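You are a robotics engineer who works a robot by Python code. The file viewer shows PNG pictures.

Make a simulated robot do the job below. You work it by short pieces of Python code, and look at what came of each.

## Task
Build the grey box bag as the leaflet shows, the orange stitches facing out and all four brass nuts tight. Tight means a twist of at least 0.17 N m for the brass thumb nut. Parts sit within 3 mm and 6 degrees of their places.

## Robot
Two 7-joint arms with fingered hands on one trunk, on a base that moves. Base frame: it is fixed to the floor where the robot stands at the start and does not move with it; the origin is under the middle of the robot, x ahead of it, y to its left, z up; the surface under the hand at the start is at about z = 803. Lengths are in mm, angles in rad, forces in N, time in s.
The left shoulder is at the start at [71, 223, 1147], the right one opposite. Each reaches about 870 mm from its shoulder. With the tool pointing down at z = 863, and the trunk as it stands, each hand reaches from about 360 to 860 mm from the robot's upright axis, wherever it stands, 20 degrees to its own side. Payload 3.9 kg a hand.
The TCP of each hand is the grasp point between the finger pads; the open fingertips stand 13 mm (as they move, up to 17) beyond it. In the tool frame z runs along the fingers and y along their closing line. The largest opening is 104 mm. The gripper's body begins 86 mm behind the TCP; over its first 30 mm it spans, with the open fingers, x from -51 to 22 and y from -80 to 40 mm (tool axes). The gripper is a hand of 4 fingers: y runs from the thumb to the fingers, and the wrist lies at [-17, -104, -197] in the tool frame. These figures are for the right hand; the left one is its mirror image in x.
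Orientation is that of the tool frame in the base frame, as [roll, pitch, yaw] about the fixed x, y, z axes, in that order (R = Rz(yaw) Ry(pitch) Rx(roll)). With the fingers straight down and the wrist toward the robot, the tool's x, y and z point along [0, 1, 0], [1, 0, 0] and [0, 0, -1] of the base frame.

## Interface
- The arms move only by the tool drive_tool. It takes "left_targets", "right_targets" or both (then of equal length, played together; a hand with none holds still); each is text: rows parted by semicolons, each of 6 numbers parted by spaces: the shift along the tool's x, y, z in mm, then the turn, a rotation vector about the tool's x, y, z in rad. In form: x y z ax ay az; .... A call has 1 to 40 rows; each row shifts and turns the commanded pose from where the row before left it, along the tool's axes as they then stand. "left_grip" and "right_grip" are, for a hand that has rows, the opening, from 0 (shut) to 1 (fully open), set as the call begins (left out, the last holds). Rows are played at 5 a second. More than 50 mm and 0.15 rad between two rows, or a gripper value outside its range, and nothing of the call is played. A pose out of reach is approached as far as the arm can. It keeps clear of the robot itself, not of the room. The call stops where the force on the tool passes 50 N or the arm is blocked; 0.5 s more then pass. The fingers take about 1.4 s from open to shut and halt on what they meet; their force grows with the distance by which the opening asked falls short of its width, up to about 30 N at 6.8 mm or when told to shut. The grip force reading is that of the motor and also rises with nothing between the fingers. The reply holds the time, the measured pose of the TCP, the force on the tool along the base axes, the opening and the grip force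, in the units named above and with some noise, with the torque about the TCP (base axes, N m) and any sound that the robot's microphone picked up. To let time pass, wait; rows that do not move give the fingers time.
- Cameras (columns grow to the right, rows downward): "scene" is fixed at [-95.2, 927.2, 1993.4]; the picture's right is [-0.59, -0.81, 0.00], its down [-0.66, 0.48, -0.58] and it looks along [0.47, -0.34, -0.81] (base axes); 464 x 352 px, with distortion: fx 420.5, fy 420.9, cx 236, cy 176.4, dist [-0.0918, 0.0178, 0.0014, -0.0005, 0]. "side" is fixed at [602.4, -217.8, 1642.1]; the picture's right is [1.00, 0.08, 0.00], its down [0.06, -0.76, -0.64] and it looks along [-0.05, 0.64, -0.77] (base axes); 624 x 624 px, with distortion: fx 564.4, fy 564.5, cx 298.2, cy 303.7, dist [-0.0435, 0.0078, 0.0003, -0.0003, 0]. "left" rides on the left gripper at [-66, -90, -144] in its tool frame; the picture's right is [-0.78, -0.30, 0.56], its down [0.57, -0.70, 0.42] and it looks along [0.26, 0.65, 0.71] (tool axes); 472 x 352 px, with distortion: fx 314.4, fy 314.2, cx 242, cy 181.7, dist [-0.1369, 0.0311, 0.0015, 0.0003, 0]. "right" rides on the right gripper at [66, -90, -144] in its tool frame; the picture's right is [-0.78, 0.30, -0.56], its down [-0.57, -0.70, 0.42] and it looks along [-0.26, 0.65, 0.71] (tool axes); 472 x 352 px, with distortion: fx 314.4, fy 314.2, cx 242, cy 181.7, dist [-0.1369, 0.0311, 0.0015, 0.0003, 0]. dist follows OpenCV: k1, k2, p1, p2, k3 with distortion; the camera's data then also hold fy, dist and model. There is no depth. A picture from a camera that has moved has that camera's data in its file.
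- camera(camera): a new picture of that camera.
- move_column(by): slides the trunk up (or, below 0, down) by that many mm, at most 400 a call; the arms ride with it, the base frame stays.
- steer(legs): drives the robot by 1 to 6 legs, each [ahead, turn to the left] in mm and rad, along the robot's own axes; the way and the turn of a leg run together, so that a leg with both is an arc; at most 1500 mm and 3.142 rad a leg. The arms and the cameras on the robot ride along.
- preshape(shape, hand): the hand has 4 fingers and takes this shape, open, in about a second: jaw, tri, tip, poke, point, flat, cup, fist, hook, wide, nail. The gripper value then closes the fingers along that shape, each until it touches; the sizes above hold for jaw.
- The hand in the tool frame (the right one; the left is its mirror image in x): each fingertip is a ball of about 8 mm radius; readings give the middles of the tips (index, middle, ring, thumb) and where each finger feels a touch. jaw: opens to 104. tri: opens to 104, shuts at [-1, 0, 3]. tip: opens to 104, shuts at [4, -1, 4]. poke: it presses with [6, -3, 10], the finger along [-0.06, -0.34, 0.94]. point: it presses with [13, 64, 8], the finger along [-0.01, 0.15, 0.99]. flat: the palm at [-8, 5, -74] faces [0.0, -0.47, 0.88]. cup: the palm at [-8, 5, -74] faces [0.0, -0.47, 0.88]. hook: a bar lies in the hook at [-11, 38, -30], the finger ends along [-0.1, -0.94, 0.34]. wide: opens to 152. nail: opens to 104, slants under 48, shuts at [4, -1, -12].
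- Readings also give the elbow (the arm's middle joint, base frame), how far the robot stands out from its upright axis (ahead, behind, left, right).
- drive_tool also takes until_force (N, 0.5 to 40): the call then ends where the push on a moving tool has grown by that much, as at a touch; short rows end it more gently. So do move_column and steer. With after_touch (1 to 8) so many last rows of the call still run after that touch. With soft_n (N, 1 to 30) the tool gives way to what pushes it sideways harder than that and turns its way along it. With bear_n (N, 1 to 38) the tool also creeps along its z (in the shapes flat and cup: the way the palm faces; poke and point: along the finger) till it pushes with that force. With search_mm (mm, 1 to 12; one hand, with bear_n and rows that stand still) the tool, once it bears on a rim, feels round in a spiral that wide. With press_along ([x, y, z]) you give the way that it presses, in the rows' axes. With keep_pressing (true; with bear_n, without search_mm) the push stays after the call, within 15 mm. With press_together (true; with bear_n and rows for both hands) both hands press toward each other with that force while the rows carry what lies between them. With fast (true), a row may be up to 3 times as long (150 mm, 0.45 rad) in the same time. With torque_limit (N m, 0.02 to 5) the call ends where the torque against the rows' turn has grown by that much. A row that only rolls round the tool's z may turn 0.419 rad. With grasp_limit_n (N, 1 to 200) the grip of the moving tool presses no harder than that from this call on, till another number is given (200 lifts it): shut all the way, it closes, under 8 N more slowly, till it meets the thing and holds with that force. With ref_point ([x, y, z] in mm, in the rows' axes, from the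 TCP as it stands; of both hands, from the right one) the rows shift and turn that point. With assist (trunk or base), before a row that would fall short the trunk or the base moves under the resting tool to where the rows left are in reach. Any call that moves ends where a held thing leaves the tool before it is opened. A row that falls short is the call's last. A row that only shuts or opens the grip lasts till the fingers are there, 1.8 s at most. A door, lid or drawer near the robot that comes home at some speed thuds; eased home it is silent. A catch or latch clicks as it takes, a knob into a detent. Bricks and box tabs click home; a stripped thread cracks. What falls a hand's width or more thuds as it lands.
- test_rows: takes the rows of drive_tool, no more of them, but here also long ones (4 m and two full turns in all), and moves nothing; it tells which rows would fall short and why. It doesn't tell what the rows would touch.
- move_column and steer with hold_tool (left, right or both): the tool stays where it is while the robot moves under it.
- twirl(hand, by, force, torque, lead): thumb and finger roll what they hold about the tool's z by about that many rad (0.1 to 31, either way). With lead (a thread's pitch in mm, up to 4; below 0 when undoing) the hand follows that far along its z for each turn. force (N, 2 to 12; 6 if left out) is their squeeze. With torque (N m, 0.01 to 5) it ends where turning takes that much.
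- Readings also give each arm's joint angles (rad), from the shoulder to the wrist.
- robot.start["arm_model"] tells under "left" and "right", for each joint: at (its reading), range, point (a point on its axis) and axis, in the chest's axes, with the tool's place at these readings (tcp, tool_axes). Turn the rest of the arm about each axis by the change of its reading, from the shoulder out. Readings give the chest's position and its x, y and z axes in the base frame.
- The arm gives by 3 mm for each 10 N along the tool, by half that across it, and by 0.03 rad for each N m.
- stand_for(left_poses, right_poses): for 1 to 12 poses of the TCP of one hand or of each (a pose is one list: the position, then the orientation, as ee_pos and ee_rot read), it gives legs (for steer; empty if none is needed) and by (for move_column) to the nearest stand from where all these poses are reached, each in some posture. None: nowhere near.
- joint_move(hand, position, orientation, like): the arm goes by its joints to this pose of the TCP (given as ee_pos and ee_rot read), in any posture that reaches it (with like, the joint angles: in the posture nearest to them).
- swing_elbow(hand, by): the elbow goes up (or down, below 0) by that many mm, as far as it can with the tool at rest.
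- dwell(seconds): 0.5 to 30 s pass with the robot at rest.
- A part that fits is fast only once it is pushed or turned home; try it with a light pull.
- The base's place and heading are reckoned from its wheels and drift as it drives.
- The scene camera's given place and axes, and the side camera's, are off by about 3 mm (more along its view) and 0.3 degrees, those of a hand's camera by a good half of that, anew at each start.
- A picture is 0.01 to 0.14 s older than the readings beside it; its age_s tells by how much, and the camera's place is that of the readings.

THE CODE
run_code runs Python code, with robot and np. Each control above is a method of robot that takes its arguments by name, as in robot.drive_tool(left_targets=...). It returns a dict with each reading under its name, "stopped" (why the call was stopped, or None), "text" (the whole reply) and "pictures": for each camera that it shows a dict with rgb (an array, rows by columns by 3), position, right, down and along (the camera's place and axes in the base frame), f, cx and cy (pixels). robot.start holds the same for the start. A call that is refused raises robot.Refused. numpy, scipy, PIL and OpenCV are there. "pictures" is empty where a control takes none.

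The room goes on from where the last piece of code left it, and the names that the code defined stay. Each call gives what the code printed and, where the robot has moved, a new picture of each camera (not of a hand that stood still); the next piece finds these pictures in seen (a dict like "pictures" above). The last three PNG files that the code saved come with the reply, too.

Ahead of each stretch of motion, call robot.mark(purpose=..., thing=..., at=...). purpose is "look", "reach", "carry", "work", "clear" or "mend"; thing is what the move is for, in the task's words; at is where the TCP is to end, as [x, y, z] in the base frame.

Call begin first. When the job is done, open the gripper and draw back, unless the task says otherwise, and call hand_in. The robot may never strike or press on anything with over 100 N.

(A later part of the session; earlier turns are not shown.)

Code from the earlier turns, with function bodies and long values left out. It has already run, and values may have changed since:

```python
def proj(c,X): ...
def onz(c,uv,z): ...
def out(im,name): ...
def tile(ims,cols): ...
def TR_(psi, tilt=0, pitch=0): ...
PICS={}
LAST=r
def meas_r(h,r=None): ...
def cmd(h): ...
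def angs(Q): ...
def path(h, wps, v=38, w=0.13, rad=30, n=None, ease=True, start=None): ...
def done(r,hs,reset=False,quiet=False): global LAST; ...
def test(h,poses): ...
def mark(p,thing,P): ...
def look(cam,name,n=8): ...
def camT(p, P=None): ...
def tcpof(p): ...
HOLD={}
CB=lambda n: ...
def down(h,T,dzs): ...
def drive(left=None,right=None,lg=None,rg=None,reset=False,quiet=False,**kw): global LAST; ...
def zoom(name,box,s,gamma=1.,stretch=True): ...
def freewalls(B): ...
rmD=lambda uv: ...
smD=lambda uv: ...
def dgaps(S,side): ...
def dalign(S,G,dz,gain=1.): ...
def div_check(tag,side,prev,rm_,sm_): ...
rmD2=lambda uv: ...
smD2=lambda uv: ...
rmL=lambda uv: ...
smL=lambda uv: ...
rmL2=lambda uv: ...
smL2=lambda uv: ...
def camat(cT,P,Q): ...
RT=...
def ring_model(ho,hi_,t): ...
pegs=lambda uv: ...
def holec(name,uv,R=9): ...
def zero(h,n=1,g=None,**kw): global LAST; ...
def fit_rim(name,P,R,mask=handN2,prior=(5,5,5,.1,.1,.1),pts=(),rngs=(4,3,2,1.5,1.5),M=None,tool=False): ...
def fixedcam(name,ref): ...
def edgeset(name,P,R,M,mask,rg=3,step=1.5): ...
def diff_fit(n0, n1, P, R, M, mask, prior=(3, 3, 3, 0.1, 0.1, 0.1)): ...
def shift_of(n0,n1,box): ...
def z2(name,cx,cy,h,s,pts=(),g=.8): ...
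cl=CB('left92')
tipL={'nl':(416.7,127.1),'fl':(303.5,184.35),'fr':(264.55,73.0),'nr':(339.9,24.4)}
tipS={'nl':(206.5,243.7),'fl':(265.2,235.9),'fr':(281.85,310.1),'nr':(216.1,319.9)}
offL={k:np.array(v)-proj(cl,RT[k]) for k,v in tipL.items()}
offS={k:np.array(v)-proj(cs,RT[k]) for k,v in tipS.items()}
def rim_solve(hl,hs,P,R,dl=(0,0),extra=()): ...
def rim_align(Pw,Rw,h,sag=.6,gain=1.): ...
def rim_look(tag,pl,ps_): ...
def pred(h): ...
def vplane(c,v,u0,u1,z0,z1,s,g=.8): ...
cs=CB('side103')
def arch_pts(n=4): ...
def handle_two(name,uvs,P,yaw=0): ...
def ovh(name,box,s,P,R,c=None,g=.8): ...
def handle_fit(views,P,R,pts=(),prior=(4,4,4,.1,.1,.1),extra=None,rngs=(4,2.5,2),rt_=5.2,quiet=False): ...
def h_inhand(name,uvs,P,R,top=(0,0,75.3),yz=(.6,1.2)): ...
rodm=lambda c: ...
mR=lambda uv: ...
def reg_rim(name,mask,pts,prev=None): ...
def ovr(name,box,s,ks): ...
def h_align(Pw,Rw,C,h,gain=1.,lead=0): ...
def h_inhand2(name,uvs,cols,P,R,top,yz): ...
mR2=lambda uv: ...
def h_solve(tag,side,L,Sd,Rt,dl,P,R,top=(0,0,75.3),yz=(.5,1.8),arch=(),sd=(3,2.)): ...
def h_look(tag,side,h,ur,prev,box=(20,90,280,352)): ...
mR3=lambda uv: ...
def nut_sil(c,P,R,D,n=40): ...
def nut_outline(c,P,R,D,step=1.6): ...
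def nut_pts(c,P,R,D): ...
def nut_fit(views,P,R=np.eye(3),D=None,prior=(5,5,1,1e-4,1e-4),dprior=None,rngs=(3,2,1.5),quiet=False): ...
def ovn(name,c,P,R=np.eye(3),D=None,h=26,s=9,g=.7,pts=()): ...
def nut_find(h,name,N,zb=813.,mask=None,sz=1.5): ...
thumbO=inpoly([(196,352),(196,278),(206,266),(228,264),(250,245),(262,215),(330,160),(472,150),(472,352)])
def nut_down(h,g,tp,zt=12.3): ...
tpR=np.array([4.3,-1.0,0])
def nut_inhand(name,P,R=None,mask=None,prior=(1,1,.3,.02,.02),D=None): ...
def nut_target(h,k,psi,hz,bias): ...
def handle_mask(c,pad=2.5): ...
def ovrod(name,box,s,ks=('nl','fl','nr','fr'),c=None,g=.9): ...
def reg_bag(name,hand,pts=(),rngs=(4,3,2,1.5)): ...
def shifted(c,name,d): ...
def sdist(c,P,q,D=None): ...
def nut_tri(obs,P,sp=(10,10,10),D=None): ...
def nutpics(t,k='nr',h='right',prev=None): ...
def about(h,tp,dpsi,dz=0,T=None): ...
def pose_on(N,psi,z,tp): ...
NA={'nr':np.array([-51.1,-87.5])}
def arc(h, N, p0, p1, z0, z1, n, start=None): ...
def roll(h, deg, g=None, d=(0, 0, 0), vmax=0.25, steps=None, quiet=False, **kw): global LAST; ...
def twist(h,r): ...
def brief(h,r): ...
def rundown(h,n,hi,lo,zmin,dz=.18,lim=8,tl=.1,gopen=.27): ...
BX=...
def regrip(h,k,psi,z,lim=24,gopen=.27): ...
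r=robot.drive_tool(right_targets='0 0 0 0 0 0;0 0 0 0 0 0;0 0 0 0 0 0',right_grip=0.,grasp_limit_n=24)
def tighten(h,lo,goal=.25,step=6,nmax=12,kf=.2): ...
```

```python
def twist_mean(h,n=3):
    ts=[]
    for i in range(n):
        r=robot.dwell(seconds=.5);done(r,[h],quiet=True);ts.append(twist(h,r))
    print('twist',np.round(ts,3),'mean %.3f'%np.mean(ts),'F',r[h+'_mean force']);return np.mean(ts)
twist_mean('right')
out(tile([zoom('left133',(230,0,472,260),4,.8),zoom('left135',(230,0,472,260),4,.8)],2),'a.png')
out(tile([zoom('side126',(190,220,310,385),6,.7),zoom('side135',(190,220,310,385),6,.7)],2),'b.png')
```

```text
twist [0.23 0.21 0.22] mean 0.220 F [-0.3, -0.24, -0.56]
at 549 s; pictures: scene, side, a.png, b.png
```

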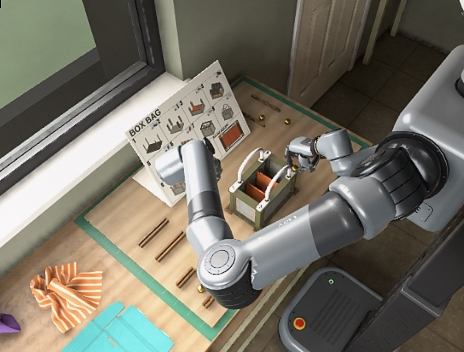

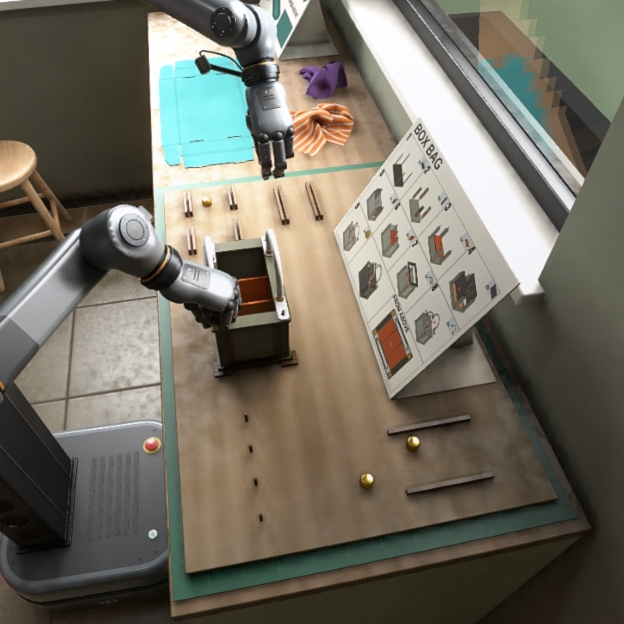

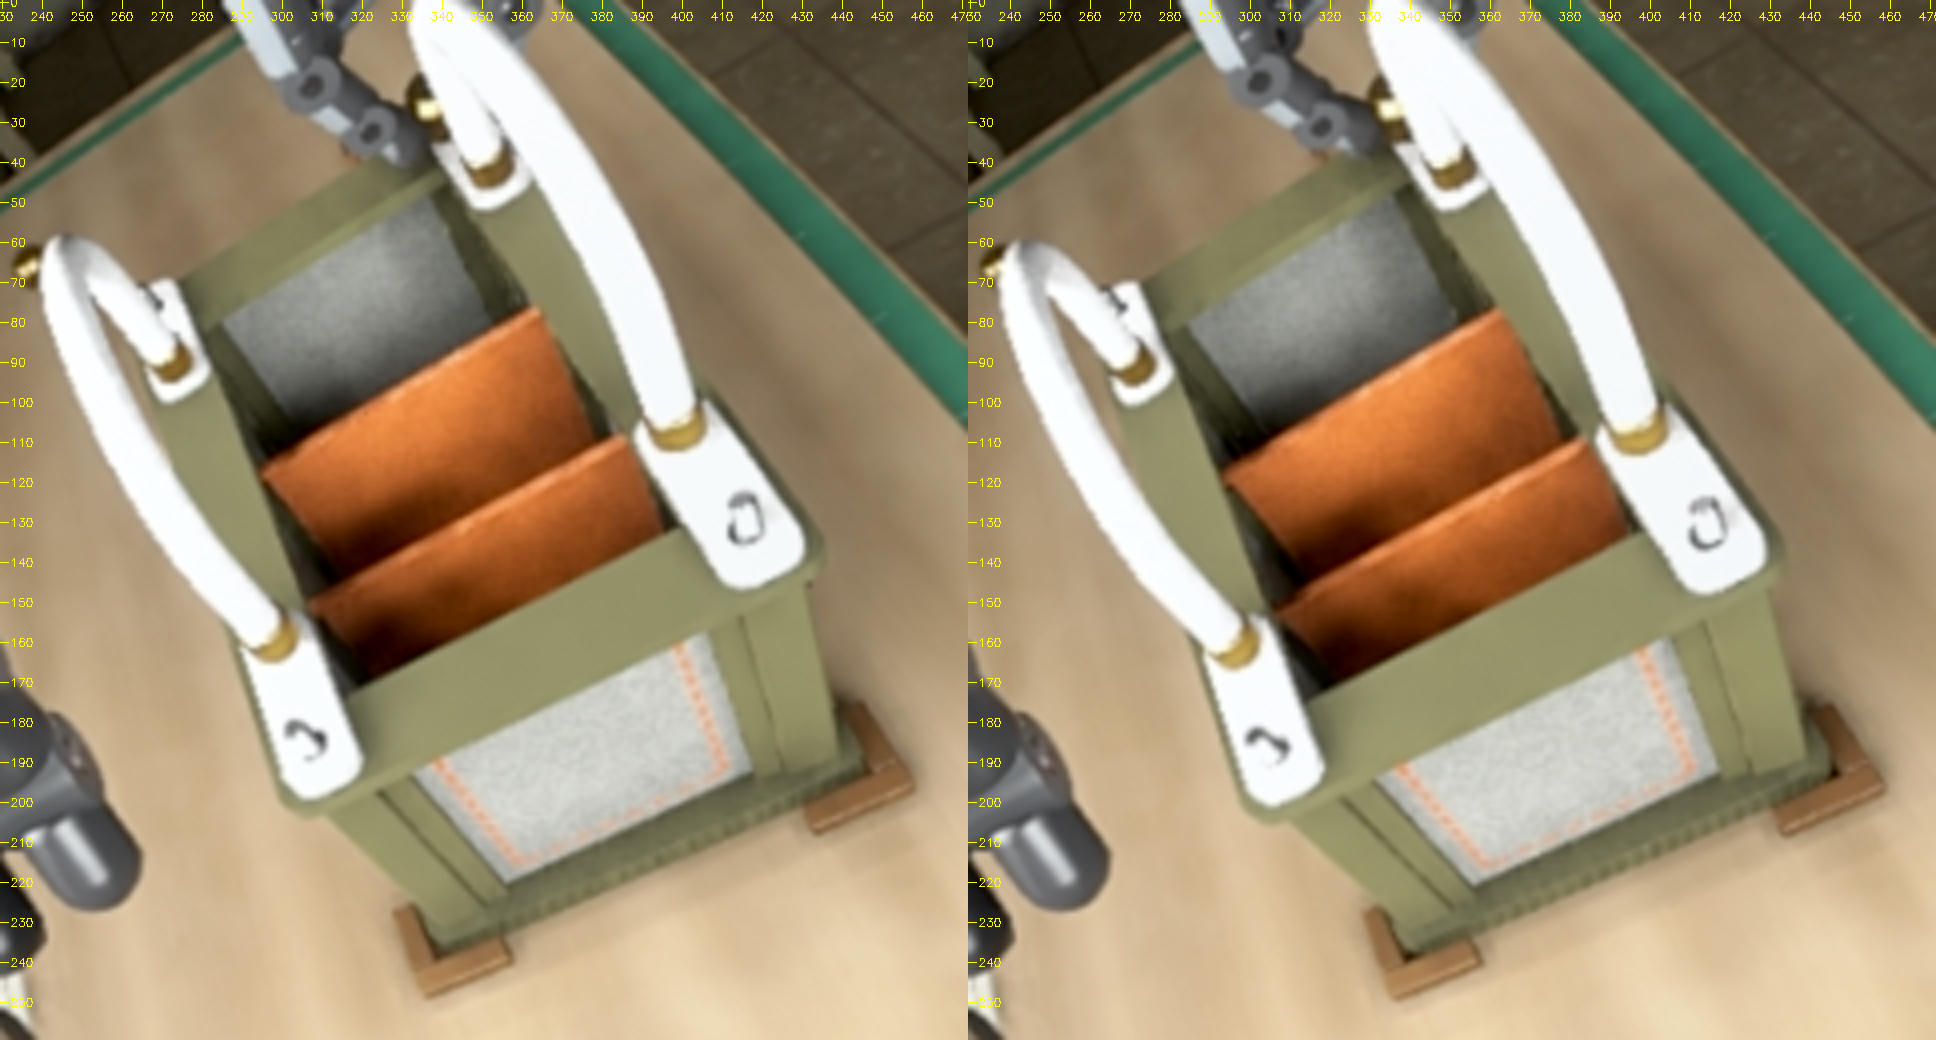

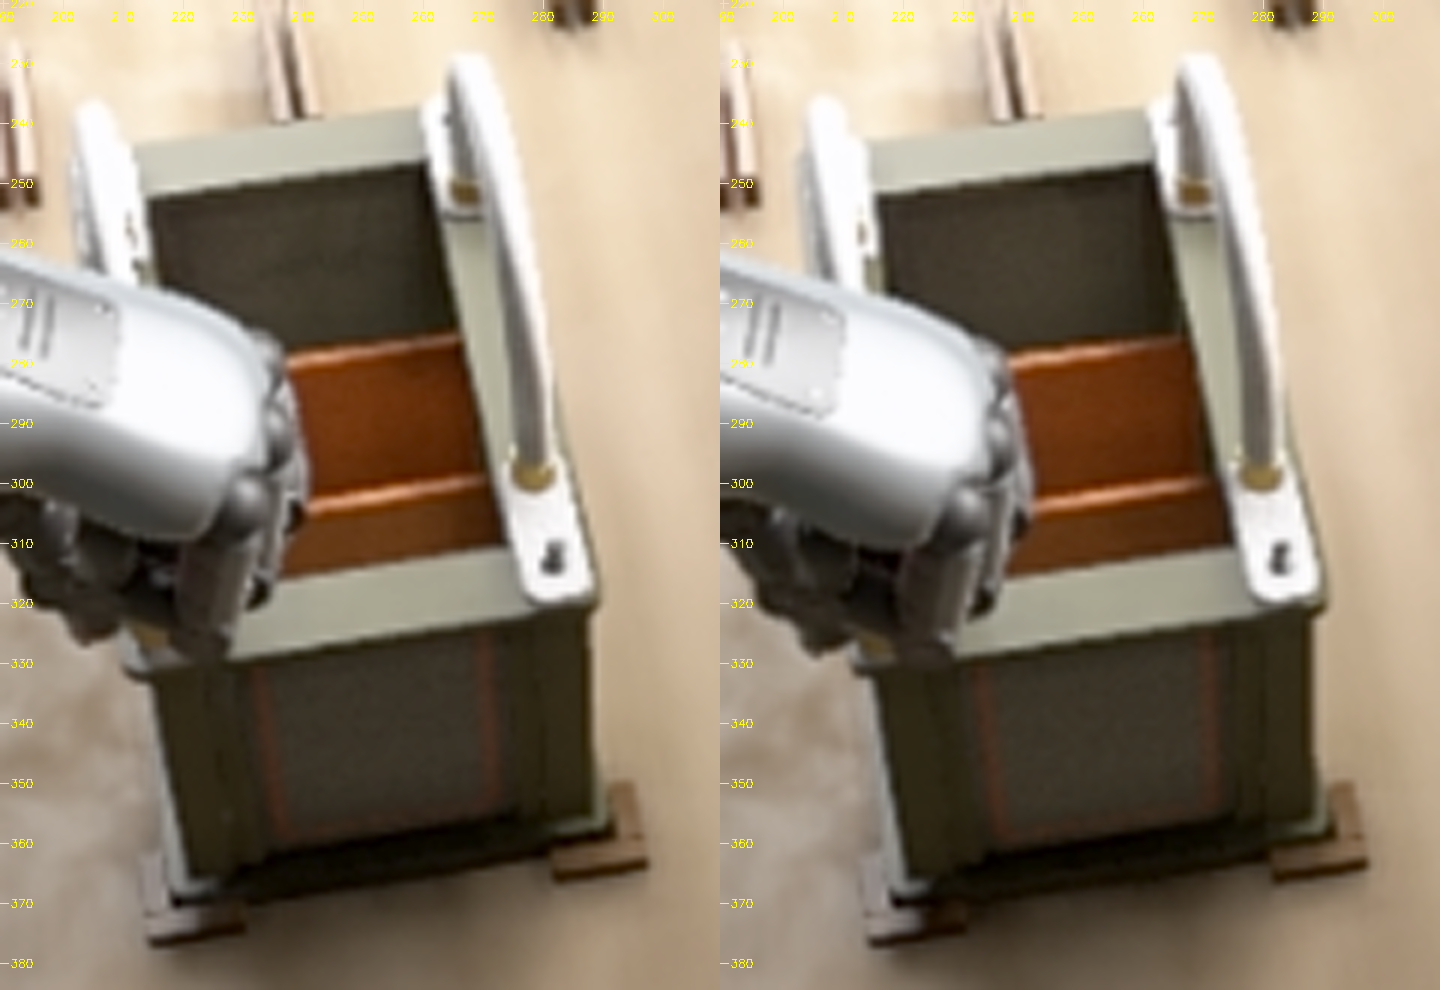

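```python
r=roll('right',5,steps=[np.radians(5)]);twist_mean('right',2)
```

```text
550.0 axis [-51.3 -87.1 947.3] ang [-16.7   0.   -0.3] F [-0.7 -0.6 -0.6] Mz 0.21 twist 0.21 w 14.1 g 24.4 tips [8.2, 13.2, 2.5] [-1.6, -16.0, 2.3] [[6.5, 9.3, 2.9], None, None, [1.3, -12.1, 1.3]]  []
twist [0.27 0.22] mean 0.242 F [-0.65, -1.25, -0.37]
at 551 s; pictures: scene, right, side
```

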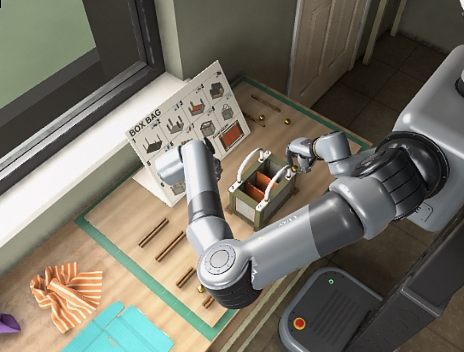

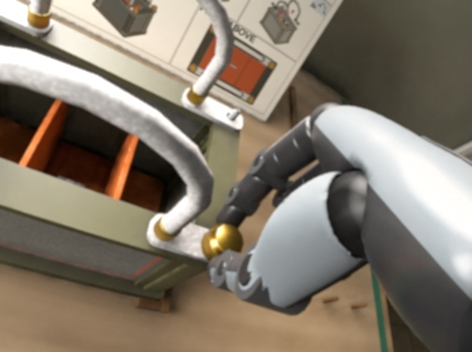

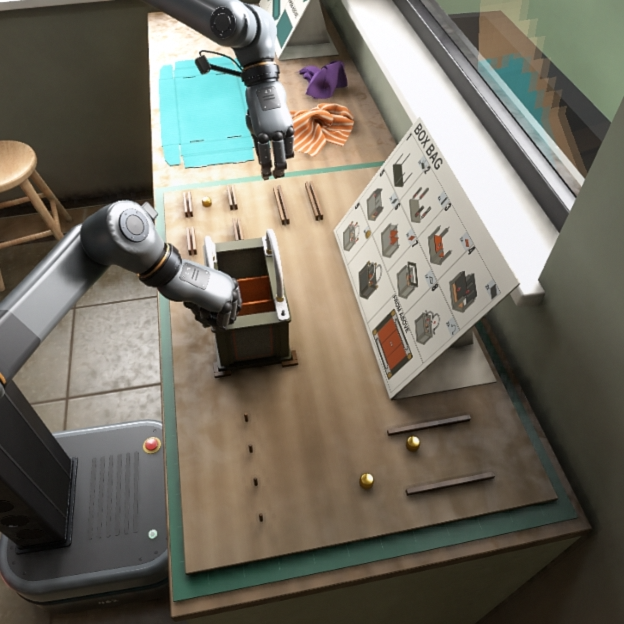

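```python
r=roll('right',9,steps=[np.radians(4.5)]*2,grasp_limit_n=30);twist_mean('right',3)
look('right','right136');look('side','side136');look('left','left136')
g=nut_inhand('right136',(4,-1,12.4),prior=(3,3,.7,.01,.01))
out(tile([z2('right135',220,240,45,6),z2('right136',220,240,45,6)],2),'a.png')
```

```text
551.9 axis [-51.  -88.1 946.7] ang [-25.6   0.   -0.3] F [-1.2 -2.4  0.9] Mz 0.28 twist 0.28 w 13.5 g 30.1 tips [8.1, 11.6, 3.5] [-0.2, -16.1, 3.4] [[6.2, 9.4, 3.3], None, None, [1.7, -11.5, 1.0]]  []
twist [0.26 0.22 0.21] mean 0.229 F [-0.21, -1.96, -0.15]
nut [ 5.19 -1.64 12.68] tilt [-0.04  0.01] D [10.45 10.    9.1  14.7 ] med [np.float64(0.21)] sd [0.27 0.41 0.6  0.57 0.55]
at 553 s; pictures: scene, right, side, a.png
```

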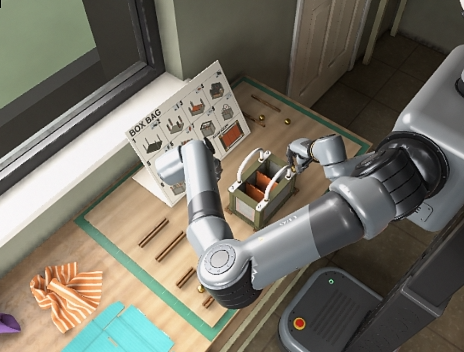

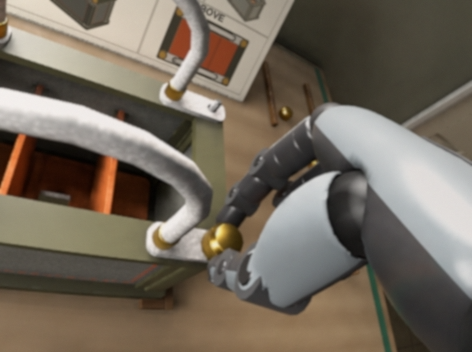

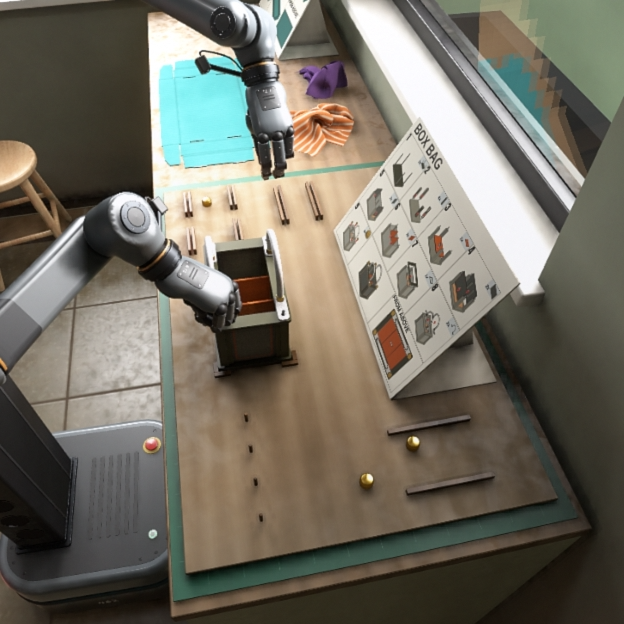

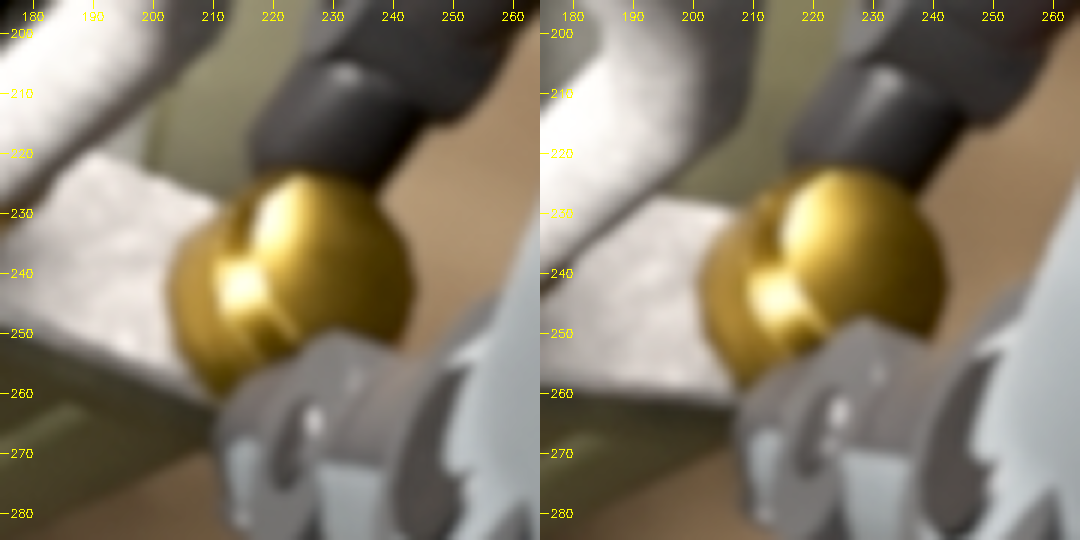

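```python
P,Q=cmd('right');mark('clear','brass nut',P+[2,-14,32])
r=zero('right',1,g=.30);print('free twist',twist('right',r))
N3=np.array([135.7,-338.3,813.]);Q3=TR_(15);H3=N3+[0,0,46]-Q3@[4.3,-1,0]
ps=path('right',[(P+[0,-3,22],Q),(P+[15,-45,42],TR_(-18)),(np.array([100,-290,925.]),TR_(12)),(H3,Q3)],v=34,rad=[12,30,40,10])
test('right',ps)
k=next(i for i,p in enumerate(ps) if p[0][2]>P[2]+25);print(len(ps),k,[p[0].round() for p in ps[:5]])
mark('reach','brass nut',H3)
r=drive(right=ps,rg=.34)
look('right','right137');look('side','side137');look('left','left137')
Pn,g=nut_find('right','right137',N3,mask=lambda uv:~thumbO(uv))
out(tile([ovn('right137',CB('right137'),Pn,h=40,s=7),z2('side137',216,322,20,14),z2('left137',340,28,28,10)],3),'a.png')
```

```text
R t 555.5 P [-53.  -91.4 946.8] ang [-25.97  -0.06  -0.26] dP [-1.  -1.7  0.9] dR [-0.17 -0.21  0.03] F [-0.1  0.4  0.3] M [ 0.02 -0.01  0.  ] w 32.3 g 0.0 
   q [-0.091, 0.288, -1.014, 1.831, -0.571, -1.466, 1.485] elb [-384. -316. 1146.] tips [[9.1, 21.5, 4.8], [-11.1, -2.3, -46.3], [-29.9, -7.1, -54.0], [0.2, -23.5, 2.2]]
   >> left_mean force: [0.11, 0.09, -0.03]
   >> right_mean force: [-0.34, -0.22, -0.95]
   >> right joints allow a turn about the tool's z of: [0.698, -6.109]
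free twist -0.0007011993069382511
every row is in reach
right fingertips at the last pose, as now bent (base frame): [[687.0, 143.0, 856.0], [676.0, 113.0, 906.0], [682.0, 95.0, 914.0], [652.0, 112.0, 857.0]]
14 1 [array([-52., -91., 958.]), array([ -48., -105.,  974.]), array([ -36., -131.,  983.]), array([ -19., -155.,  980.]), array([   1., -178.,  970.])]
R t 558.7 P [ 138. -345.  860.] ang [15.11  0.   -0.03] dP [ 0.2 -2.8  1. ] dR [ 0.01 -0.03  0.11] F [-0.9 -0.  -0.8] M [ 0.    0.01 -0.02] w 35.2 g 0.1 
   q [0.365, 0.789, -0.93, 1.262, 0.62, -0.4, 0.438] elb [-256. -444. 1235.] tips [[8.8, 23.6, 3.6], [-11.1, -2.3, -46.3], [-29.9, -7.1, -54.0], [-0.3, -26.1, 3.2]]
   >> right joints allow a turn about the tool's z of: [2.094, -0.175]
nut [ 135.83 -338.44  812.79] tilt [-0. -0.] D [10.45 10.    9.1  14.7 ] med [np.float64(0.31)] sd [0.6  0.23 1.08 0.01 0.01]
nut base in tool [ 6.73 -0.55 47.08]
at 559 s; pictures: scene, right, side, a.png
```

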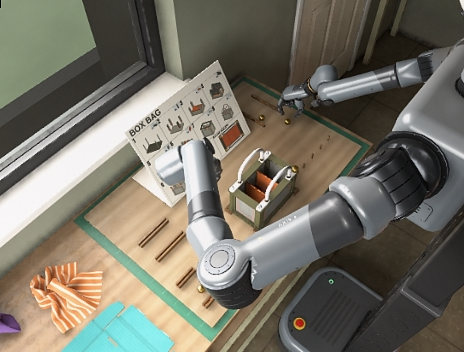

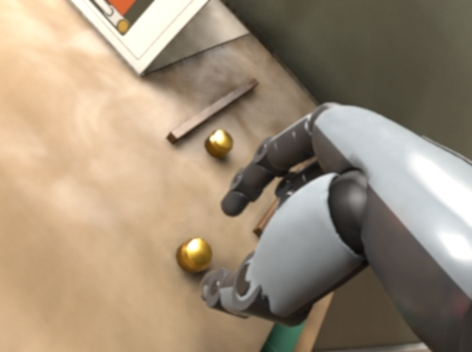

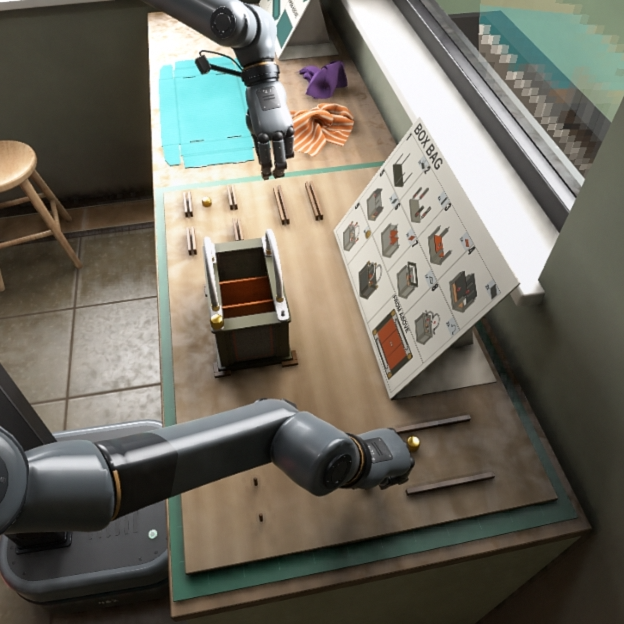

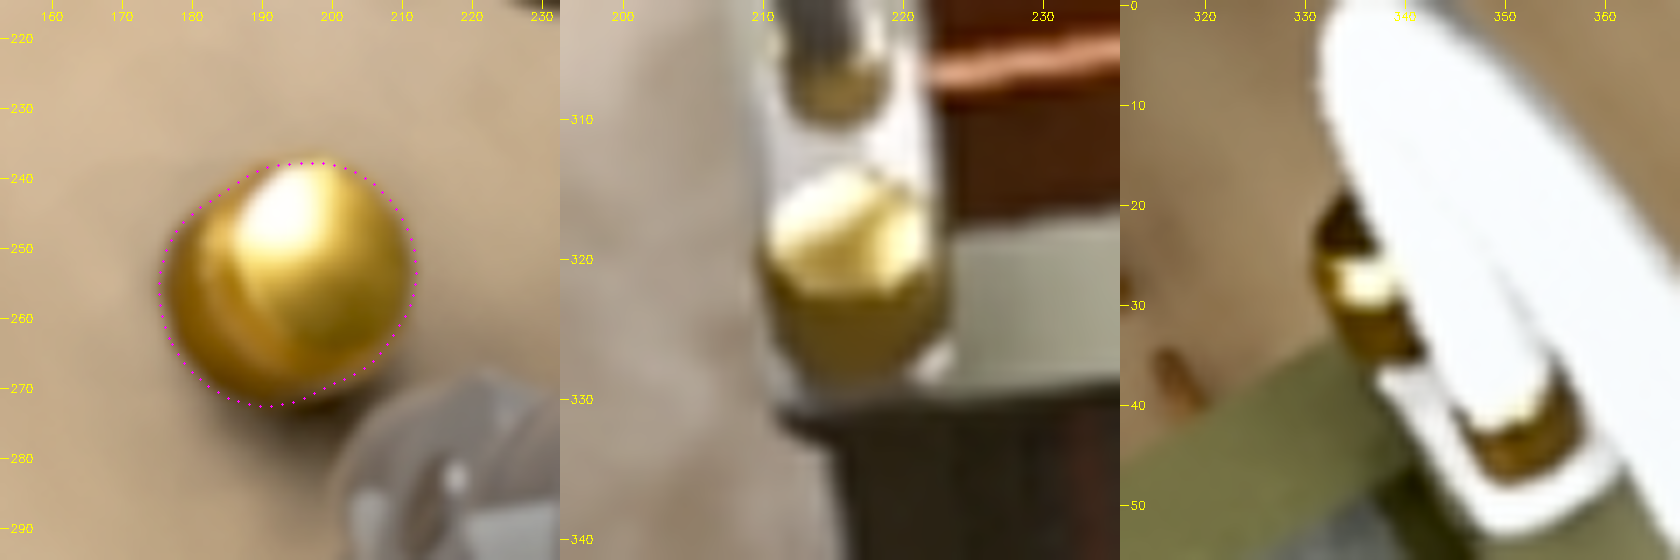

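```python
r=nut_down('right',g,tpR,zt=12.8)
r=zero('right',1,g=0,grasp_limit_n=8)
look('right','right138');gi=nut_inhand('right138',(4.3,-.5,12.5),prior=(2,2,.5,.02,.02))
out(tile([ovn('right138',camT(PICS['right138']),*gi,h=40,s=7),z2('side99',282,310,14,20,[tipS['fr']]) if 'side99' in PICS else z2('side125',282,310,14,20,[tipS['fr']]),z2('side137',282,310,14,20,[tipS['fr']])],3),'a.png')
out(tile([z2('left99',265,75,20,14,[tipL['fr']]),z2('left137',265,75,20,14,[tipL['fr']])],2),'b.png')
```

```text
R t 560.9 P [ 138.4 -343.   824.8] ang [15.11  0.    0.03] dP [ 0.8 -3.3  0. ] dR [-0.01  0.03  0.11] F [-0.3 -0.   0.7] M [ 0.01 -0.01  0.01] w 35.8 g 0.1 
   q [0.396, 0.695, -0.969, 1.091, 0.648, -0.318, 0.387] elb [-245. -420. 1223.] tips [[8.8, 23.6, 3.6], [-11.1, -2.3, -46.3], [-29.9, -7.1, -54.0], [0.1, -27.1, 3.2]]
   >> right_touch: [-, -, -, [4.0, -30.0, 13.5]]
   >> right joints allow a turn about the tool's z of: [1.745, 0.0]
   >> stopped in row 4 (right hand): the force on the tool changed by as much as was asked; the commanded pose now lies on the row's line, as far along as the tool got
R t 562.6 P [ 138.5 -343.   824.7] ang [15.11  0.    0.03] dP [ 0.9 -3.3 -0.1] dR [-0.01  0.03  0.11] F [0.3 0.6 0.3] M [0.02 0.01 0.  ] w 17.8 g 8.3 
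   q [0.396, 0.695, -0.969, 1.089, 0.646, -0.316, 0.387] elb [-245. -420. 1223.] tips [[7.9, 15.0, 4.0], [-11.2, -2.9, -51.5], [-29.5, -6.4, -59.2], [-1.3, -16.6, 1.8]]
   >> left_mean force: [-0.26, -0.06, 0.12]
   >> right_mean force: [-0.21, -0.32, 0.85]
   >> right_touch: [[7.4, 10.4, 3.8], -, -, [0.0, -10.3, 1.1]]
   >> right joints allow a turn about the tool's z of: [1.745, 0.0]
nut [ 3.76 -0.8  12.62] tilt [0.06 0.39] D [10.45 10.    9.1  14.7 ] med [np.float64(0.24)] sd [0.24 0.38 0.47 1.12 1.04]
at 563 s; pictures: scene, right, side, a.png, b.png
```

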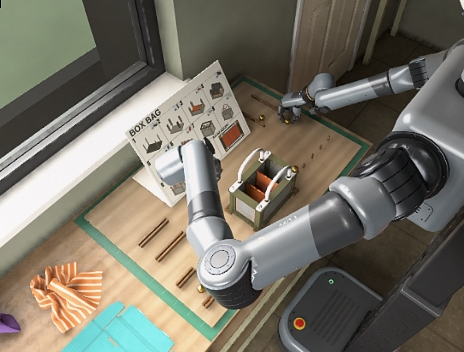

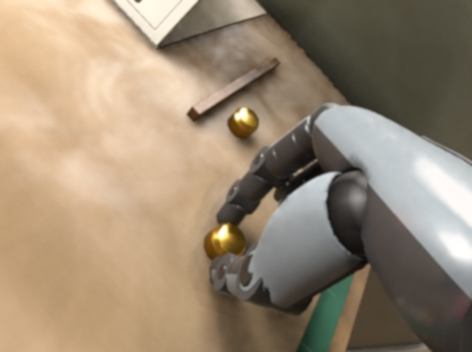

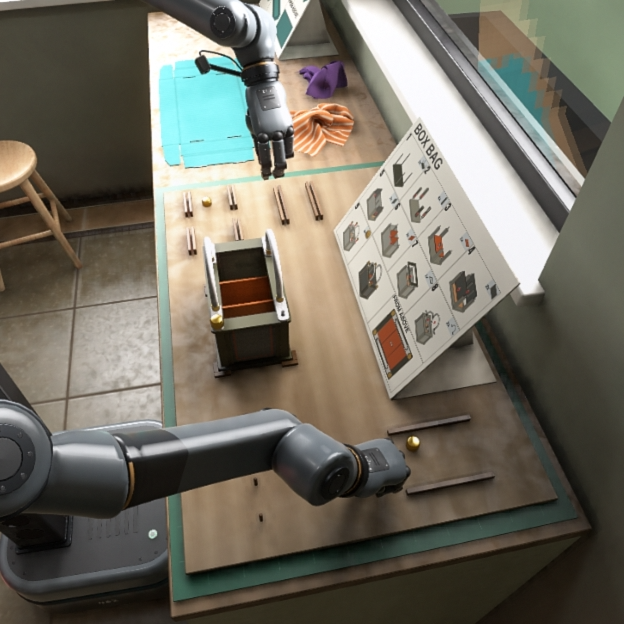

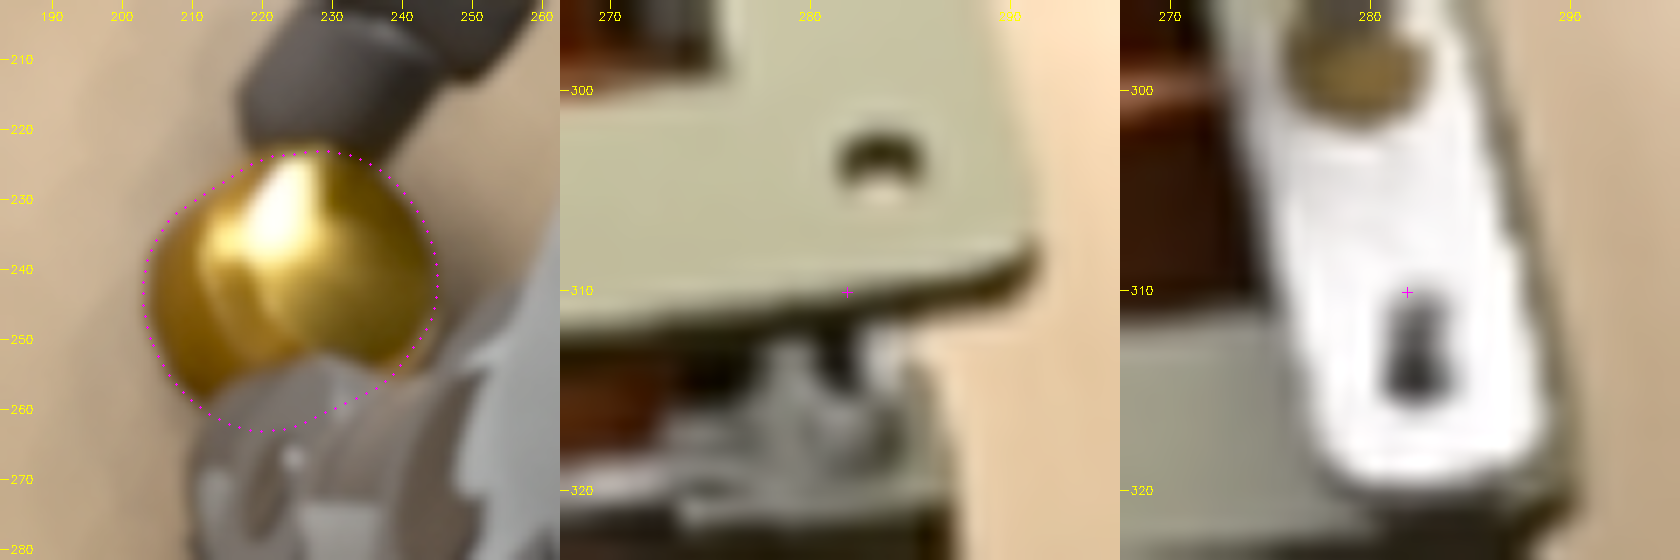

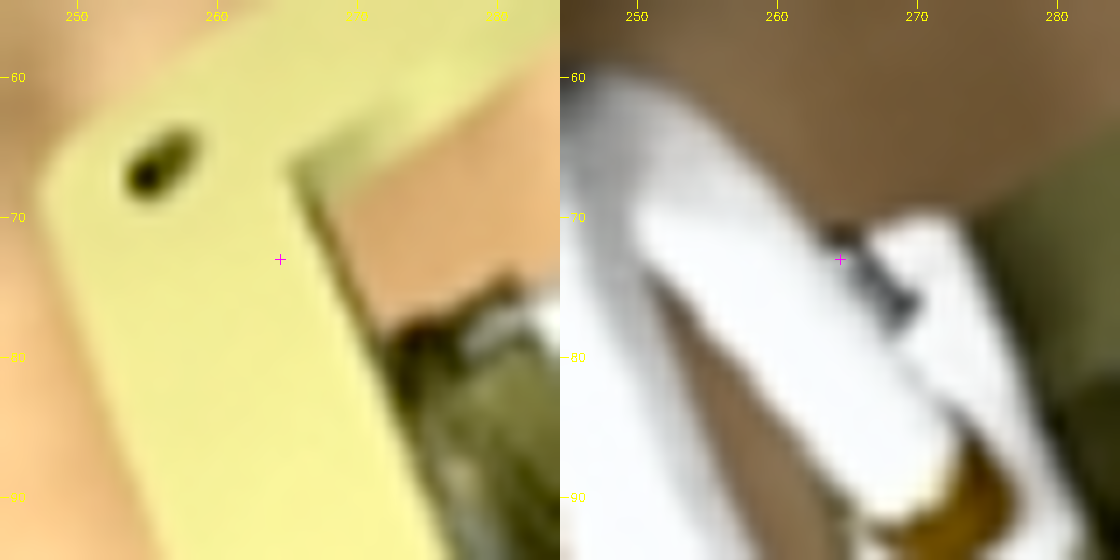

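```python
HOLD['right']=(gi[0],np.diag([1.,-1,-1]))
P,Q=cmd('right');Q1=TR_(25)
tgt=np.array([55.5,-88.1,943+8.])-Q1@gi[0]-np.array([.8,-2.6,.6])
ps=path('right',[(P+[0,0,35],Q),(tgt+[12,-75,22],TR_(23)),(tgt+[0,-4,14],Q1),(tgt,Q1)],v=32,rad=[15,35,10,5])
test('right',ps);mark('carry','brass nut',tgt)
r=drive(right=ps)
look('right','right139');look('side','side139');look('left','left139')
gi=nut_inhand('right139',gi[0],prior=(2,2,.5,.02,.02))
k='fr';dl=(shift_of('left99','left139',BX['bg1'])[0]+shift_of('left99','left139',BX['bg2'])[0])/2;print(dl)
c1=shifted(cs,'side139',offS[k]+[.6,0]);c2=shifted(cl,'left139',offL[k]+dl)
Pn=RT[k]+[0,0,8]
out(tile([ovn('side139',c1,Pn,h=20,s=14,pts=[proj(c1,RT[k])]),ovn('left139',c2,Pn,h=28,s=10,pts=[proj(c2,RT[k])]),ovn('right139',camT(PICS['right139']),*gi,h=40,s=7)],3),'a.png')
```

```text
every row is in reach
right fingertips at the last pose, as now bent (base frame): [[533.0, 363.0, 960.0], [532.0, 337.0, 1015.0], [541.0, 320.0, 1023.0], [515.0, 336.0, 962.0]]
R t 565.7 P [ 59.9 -90.8 962. ] ang [24.97 -0.06  0.15] dP [ 2.9 -2.3 -1. ] dR [-0.11  0.11 -0.03] F [-0.6  0.7 -0.5] M [0.02 0.03 0.  ] w 15.4 g 8.0 
   q [0.286, 0.588, -0.981, 1.822, 0.147, -0.955, 0.721] elb [-273. -398. 1191.] tips [[7.9, 15.0, 4.0], [-10.4, -2.1, -57.9], [-30.7, -3.6, -64.0], [1.2, -16.7, 2.9]]
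   >> right_touch: [[6.3, 9.7, 2.4], -, -, [2.8, -10.9, 2.1]]
   >> right joints allow a turn about the tool's z of: [1.571, -3.84]
nut [ 4.64 -0.74 12.71] tilt [-0.05  0.09] D [10.45 10.    9.1  14.7 ] med [np.float64(0.16)] sd [0.23 0.35 0.47 1.11 0.98]
[-1.37 -0.02]
at 566 s; pictures: scene, right, side, a.png
```

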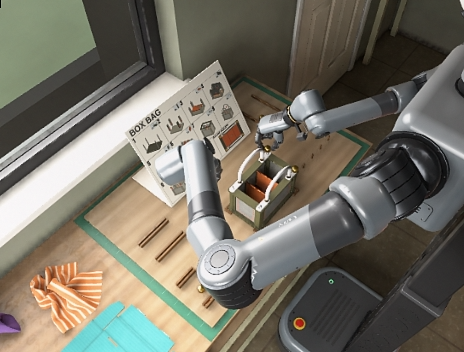

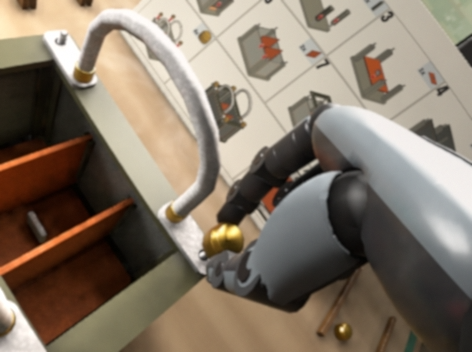

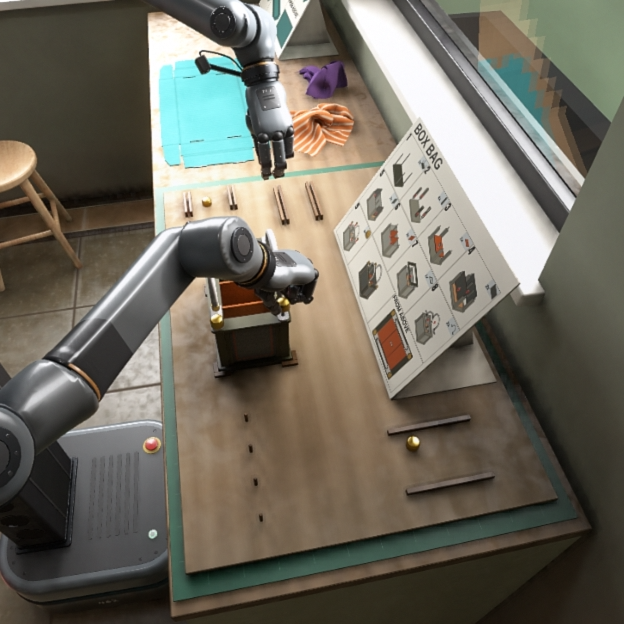

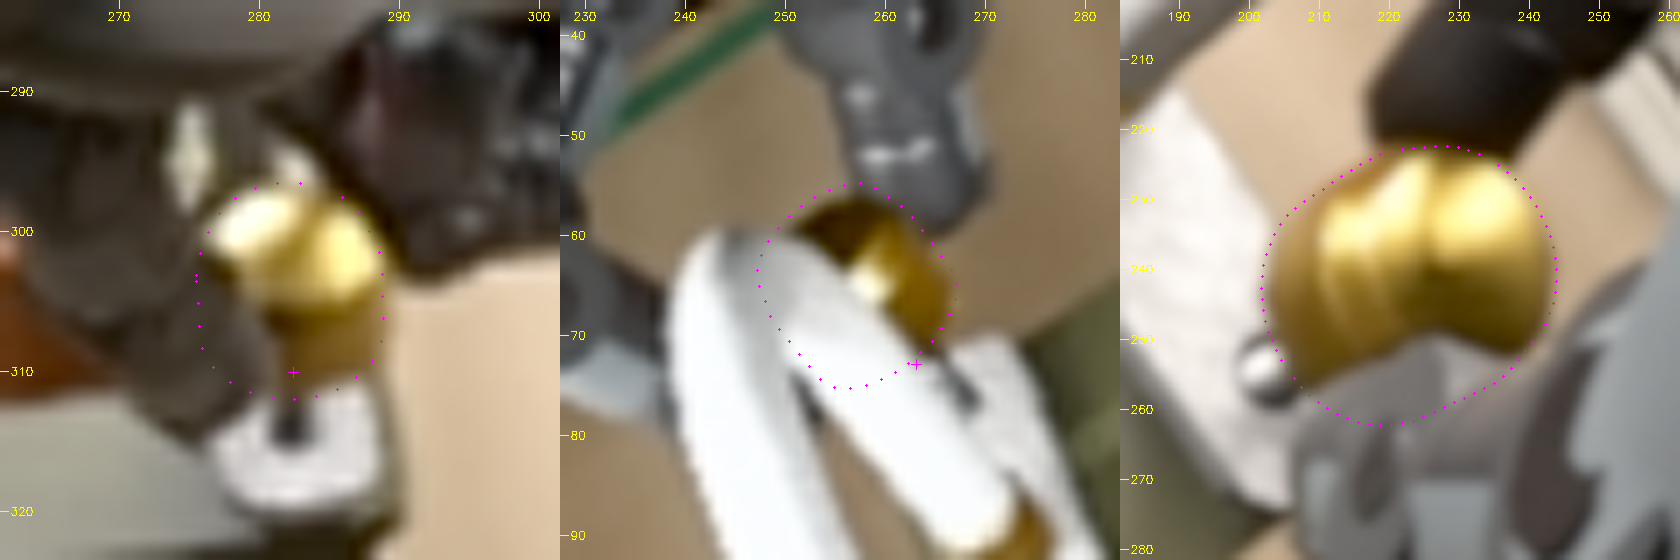

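```python
def rod_in_tool(name,uv,zs):
    c=camT(PICS[name]);return [onz(c,np.array(uv,float),z) for z in zs]
Pt,Qt=tcpof(PICS['right139'])
for p in rod_in_tool('right139',(203.0,254.3),[12.7+5,12.7+7,12.7+9]):print(p.round(1),'rod - nut (bag axes)',(Qt@(p-gi[0])).round(1))
c2=shifted(cl,'left139',offL[k]+[.2,0])
eS=np.array([(289.6,303),(289.2,307),(286,311),(282,311.8),(280,297),(277,299.3),(286.5,298.8)]);eL=np.array([(251.5,58.7),(254,57),(257,56.2),(260,56.8),(264.7,61),(266.3,65),(266.2,69),(265,72)])
Pn=nut_tri([(c1,eS,1/.4),(c2,eL,1/.4)],RT[k]+[0,0,7],sp=(10,10,1.));print(Pn-RT[k])
out(tile([ovn('side139',c1,Pn,h=14,s=22,pts=eS),ovn('left139',c2,Pn,h=20,s=15,pts=list(eL)+[proj(c2,RT[k])]),z2('right139',205,254,14,22,[(203,254.3)])],3),'a.png')
```

```text
[ 8.9 -8.4 17.7] rod - nut (bag axes) [-8.7  0.6 -5. ]
[ 8.2 -7.4 19.7] rod - nut (bag axes) [-7.5  0.4 -7. ]
[ 7.5 -6.4 21.7] rod - nut (bag axes) [-6.3  0.2 -9. ]
res [-0.4 -1.6 -0.8  0.1  0.1  1.4 -3.4  0.1  0.  -0.7 -0.4 -0.  -2.8 -2.   0. ] sd [0.21 0.31 0.24]
[1.56 0.31 7.79]
at 566 s; pictures: a.png
```

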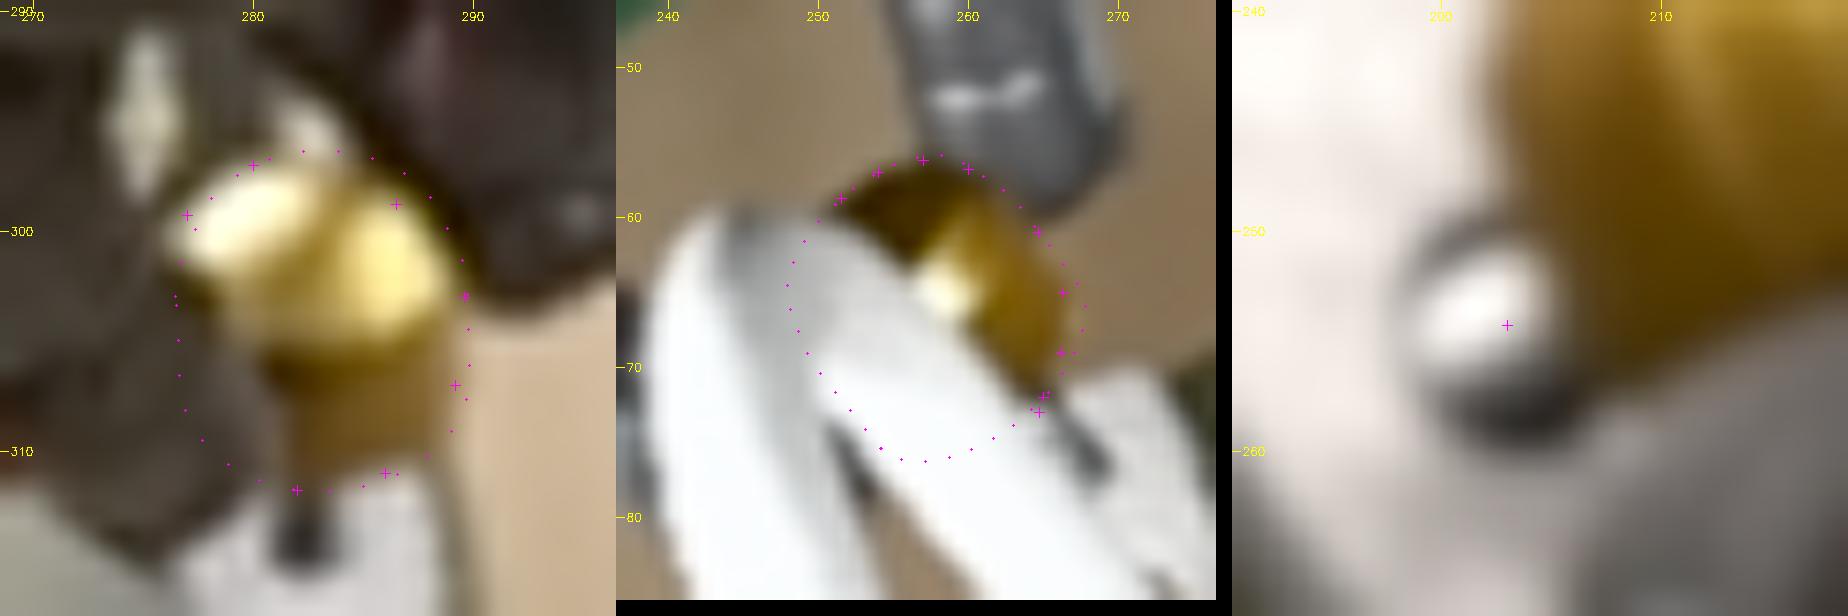

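```python
P,Q=cmd('right');T=(P+[-1.4,-.4,0],Q);mark('carry','brass nut',T[0]-[0,0,13])
r=drive(right=[(P+[-.9,-.3,-1.5],Q)]+down('right',T,[3.5,5.5,7.5,9.5,11,12.5,13.7,14.7,15.5]),until_force=2.5)
look('right','right140');look('side','side140');look('left','left140')
g2=nut_inhand('right140',gi[0],prior=(2,2,.5,.02,.02))
c1=shifted(cs,'side140',offS[k]+[.6,0]);c2=shifted(cl,'left140',offL[k]+[.2,0]);Pn=RT[k]+[0,0,-6]
out(tile([ovn('side140',c1,Pn,h=20,s=14),ovn('left140',c2,Pn,h=28,s=10),ovn('right140',camT(PICS['right140']),*g2,h=40,s=7)],3),'a.png')
```

```text
R t 568.6 P [ 56.5 -90.5 950.5] ang [24.97 -0.06  0.03] dP [ 0.8 -1.5  0. ] dR [-0.07  0.01 -0.03] F [ 1.3 -1.1  1. ] M [-0.03 -0.02  0.05] w 17.3 g 8.2 
   q [0.272, 0.578, -0.988, 1.787, 0.126, -0.918, 0.723] elb [-276. -395. 1192.] tips [[7.9, 15.0, 4.0], [-10.4, -2.1, -57.9], [-30.7, -3.6, -64.0], [0.2, -18.0, 2.5]]
   >> right_touch: [[5.8, 10.1, 2.3], -, -, [1.8, -11.0, 2.3]]
   >> right joints allow a turn about the tool's z of: [1.396, -3.84]
   >> stopped in row 10 (right hand): the force on the tool changed by as much as was asked; the commanded pose now lies on the row's line, as far along as the tool got
nut [ 3.8  -0.27 12.67] tilt [0.07 0.08] D [10.45 10.    9.1  14.7 ] med [np.float64(0.17)] sd [0.24 0.38 0.47 1.12 1.03]
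at 569 s; pictures: scene, right, side, a.png
```

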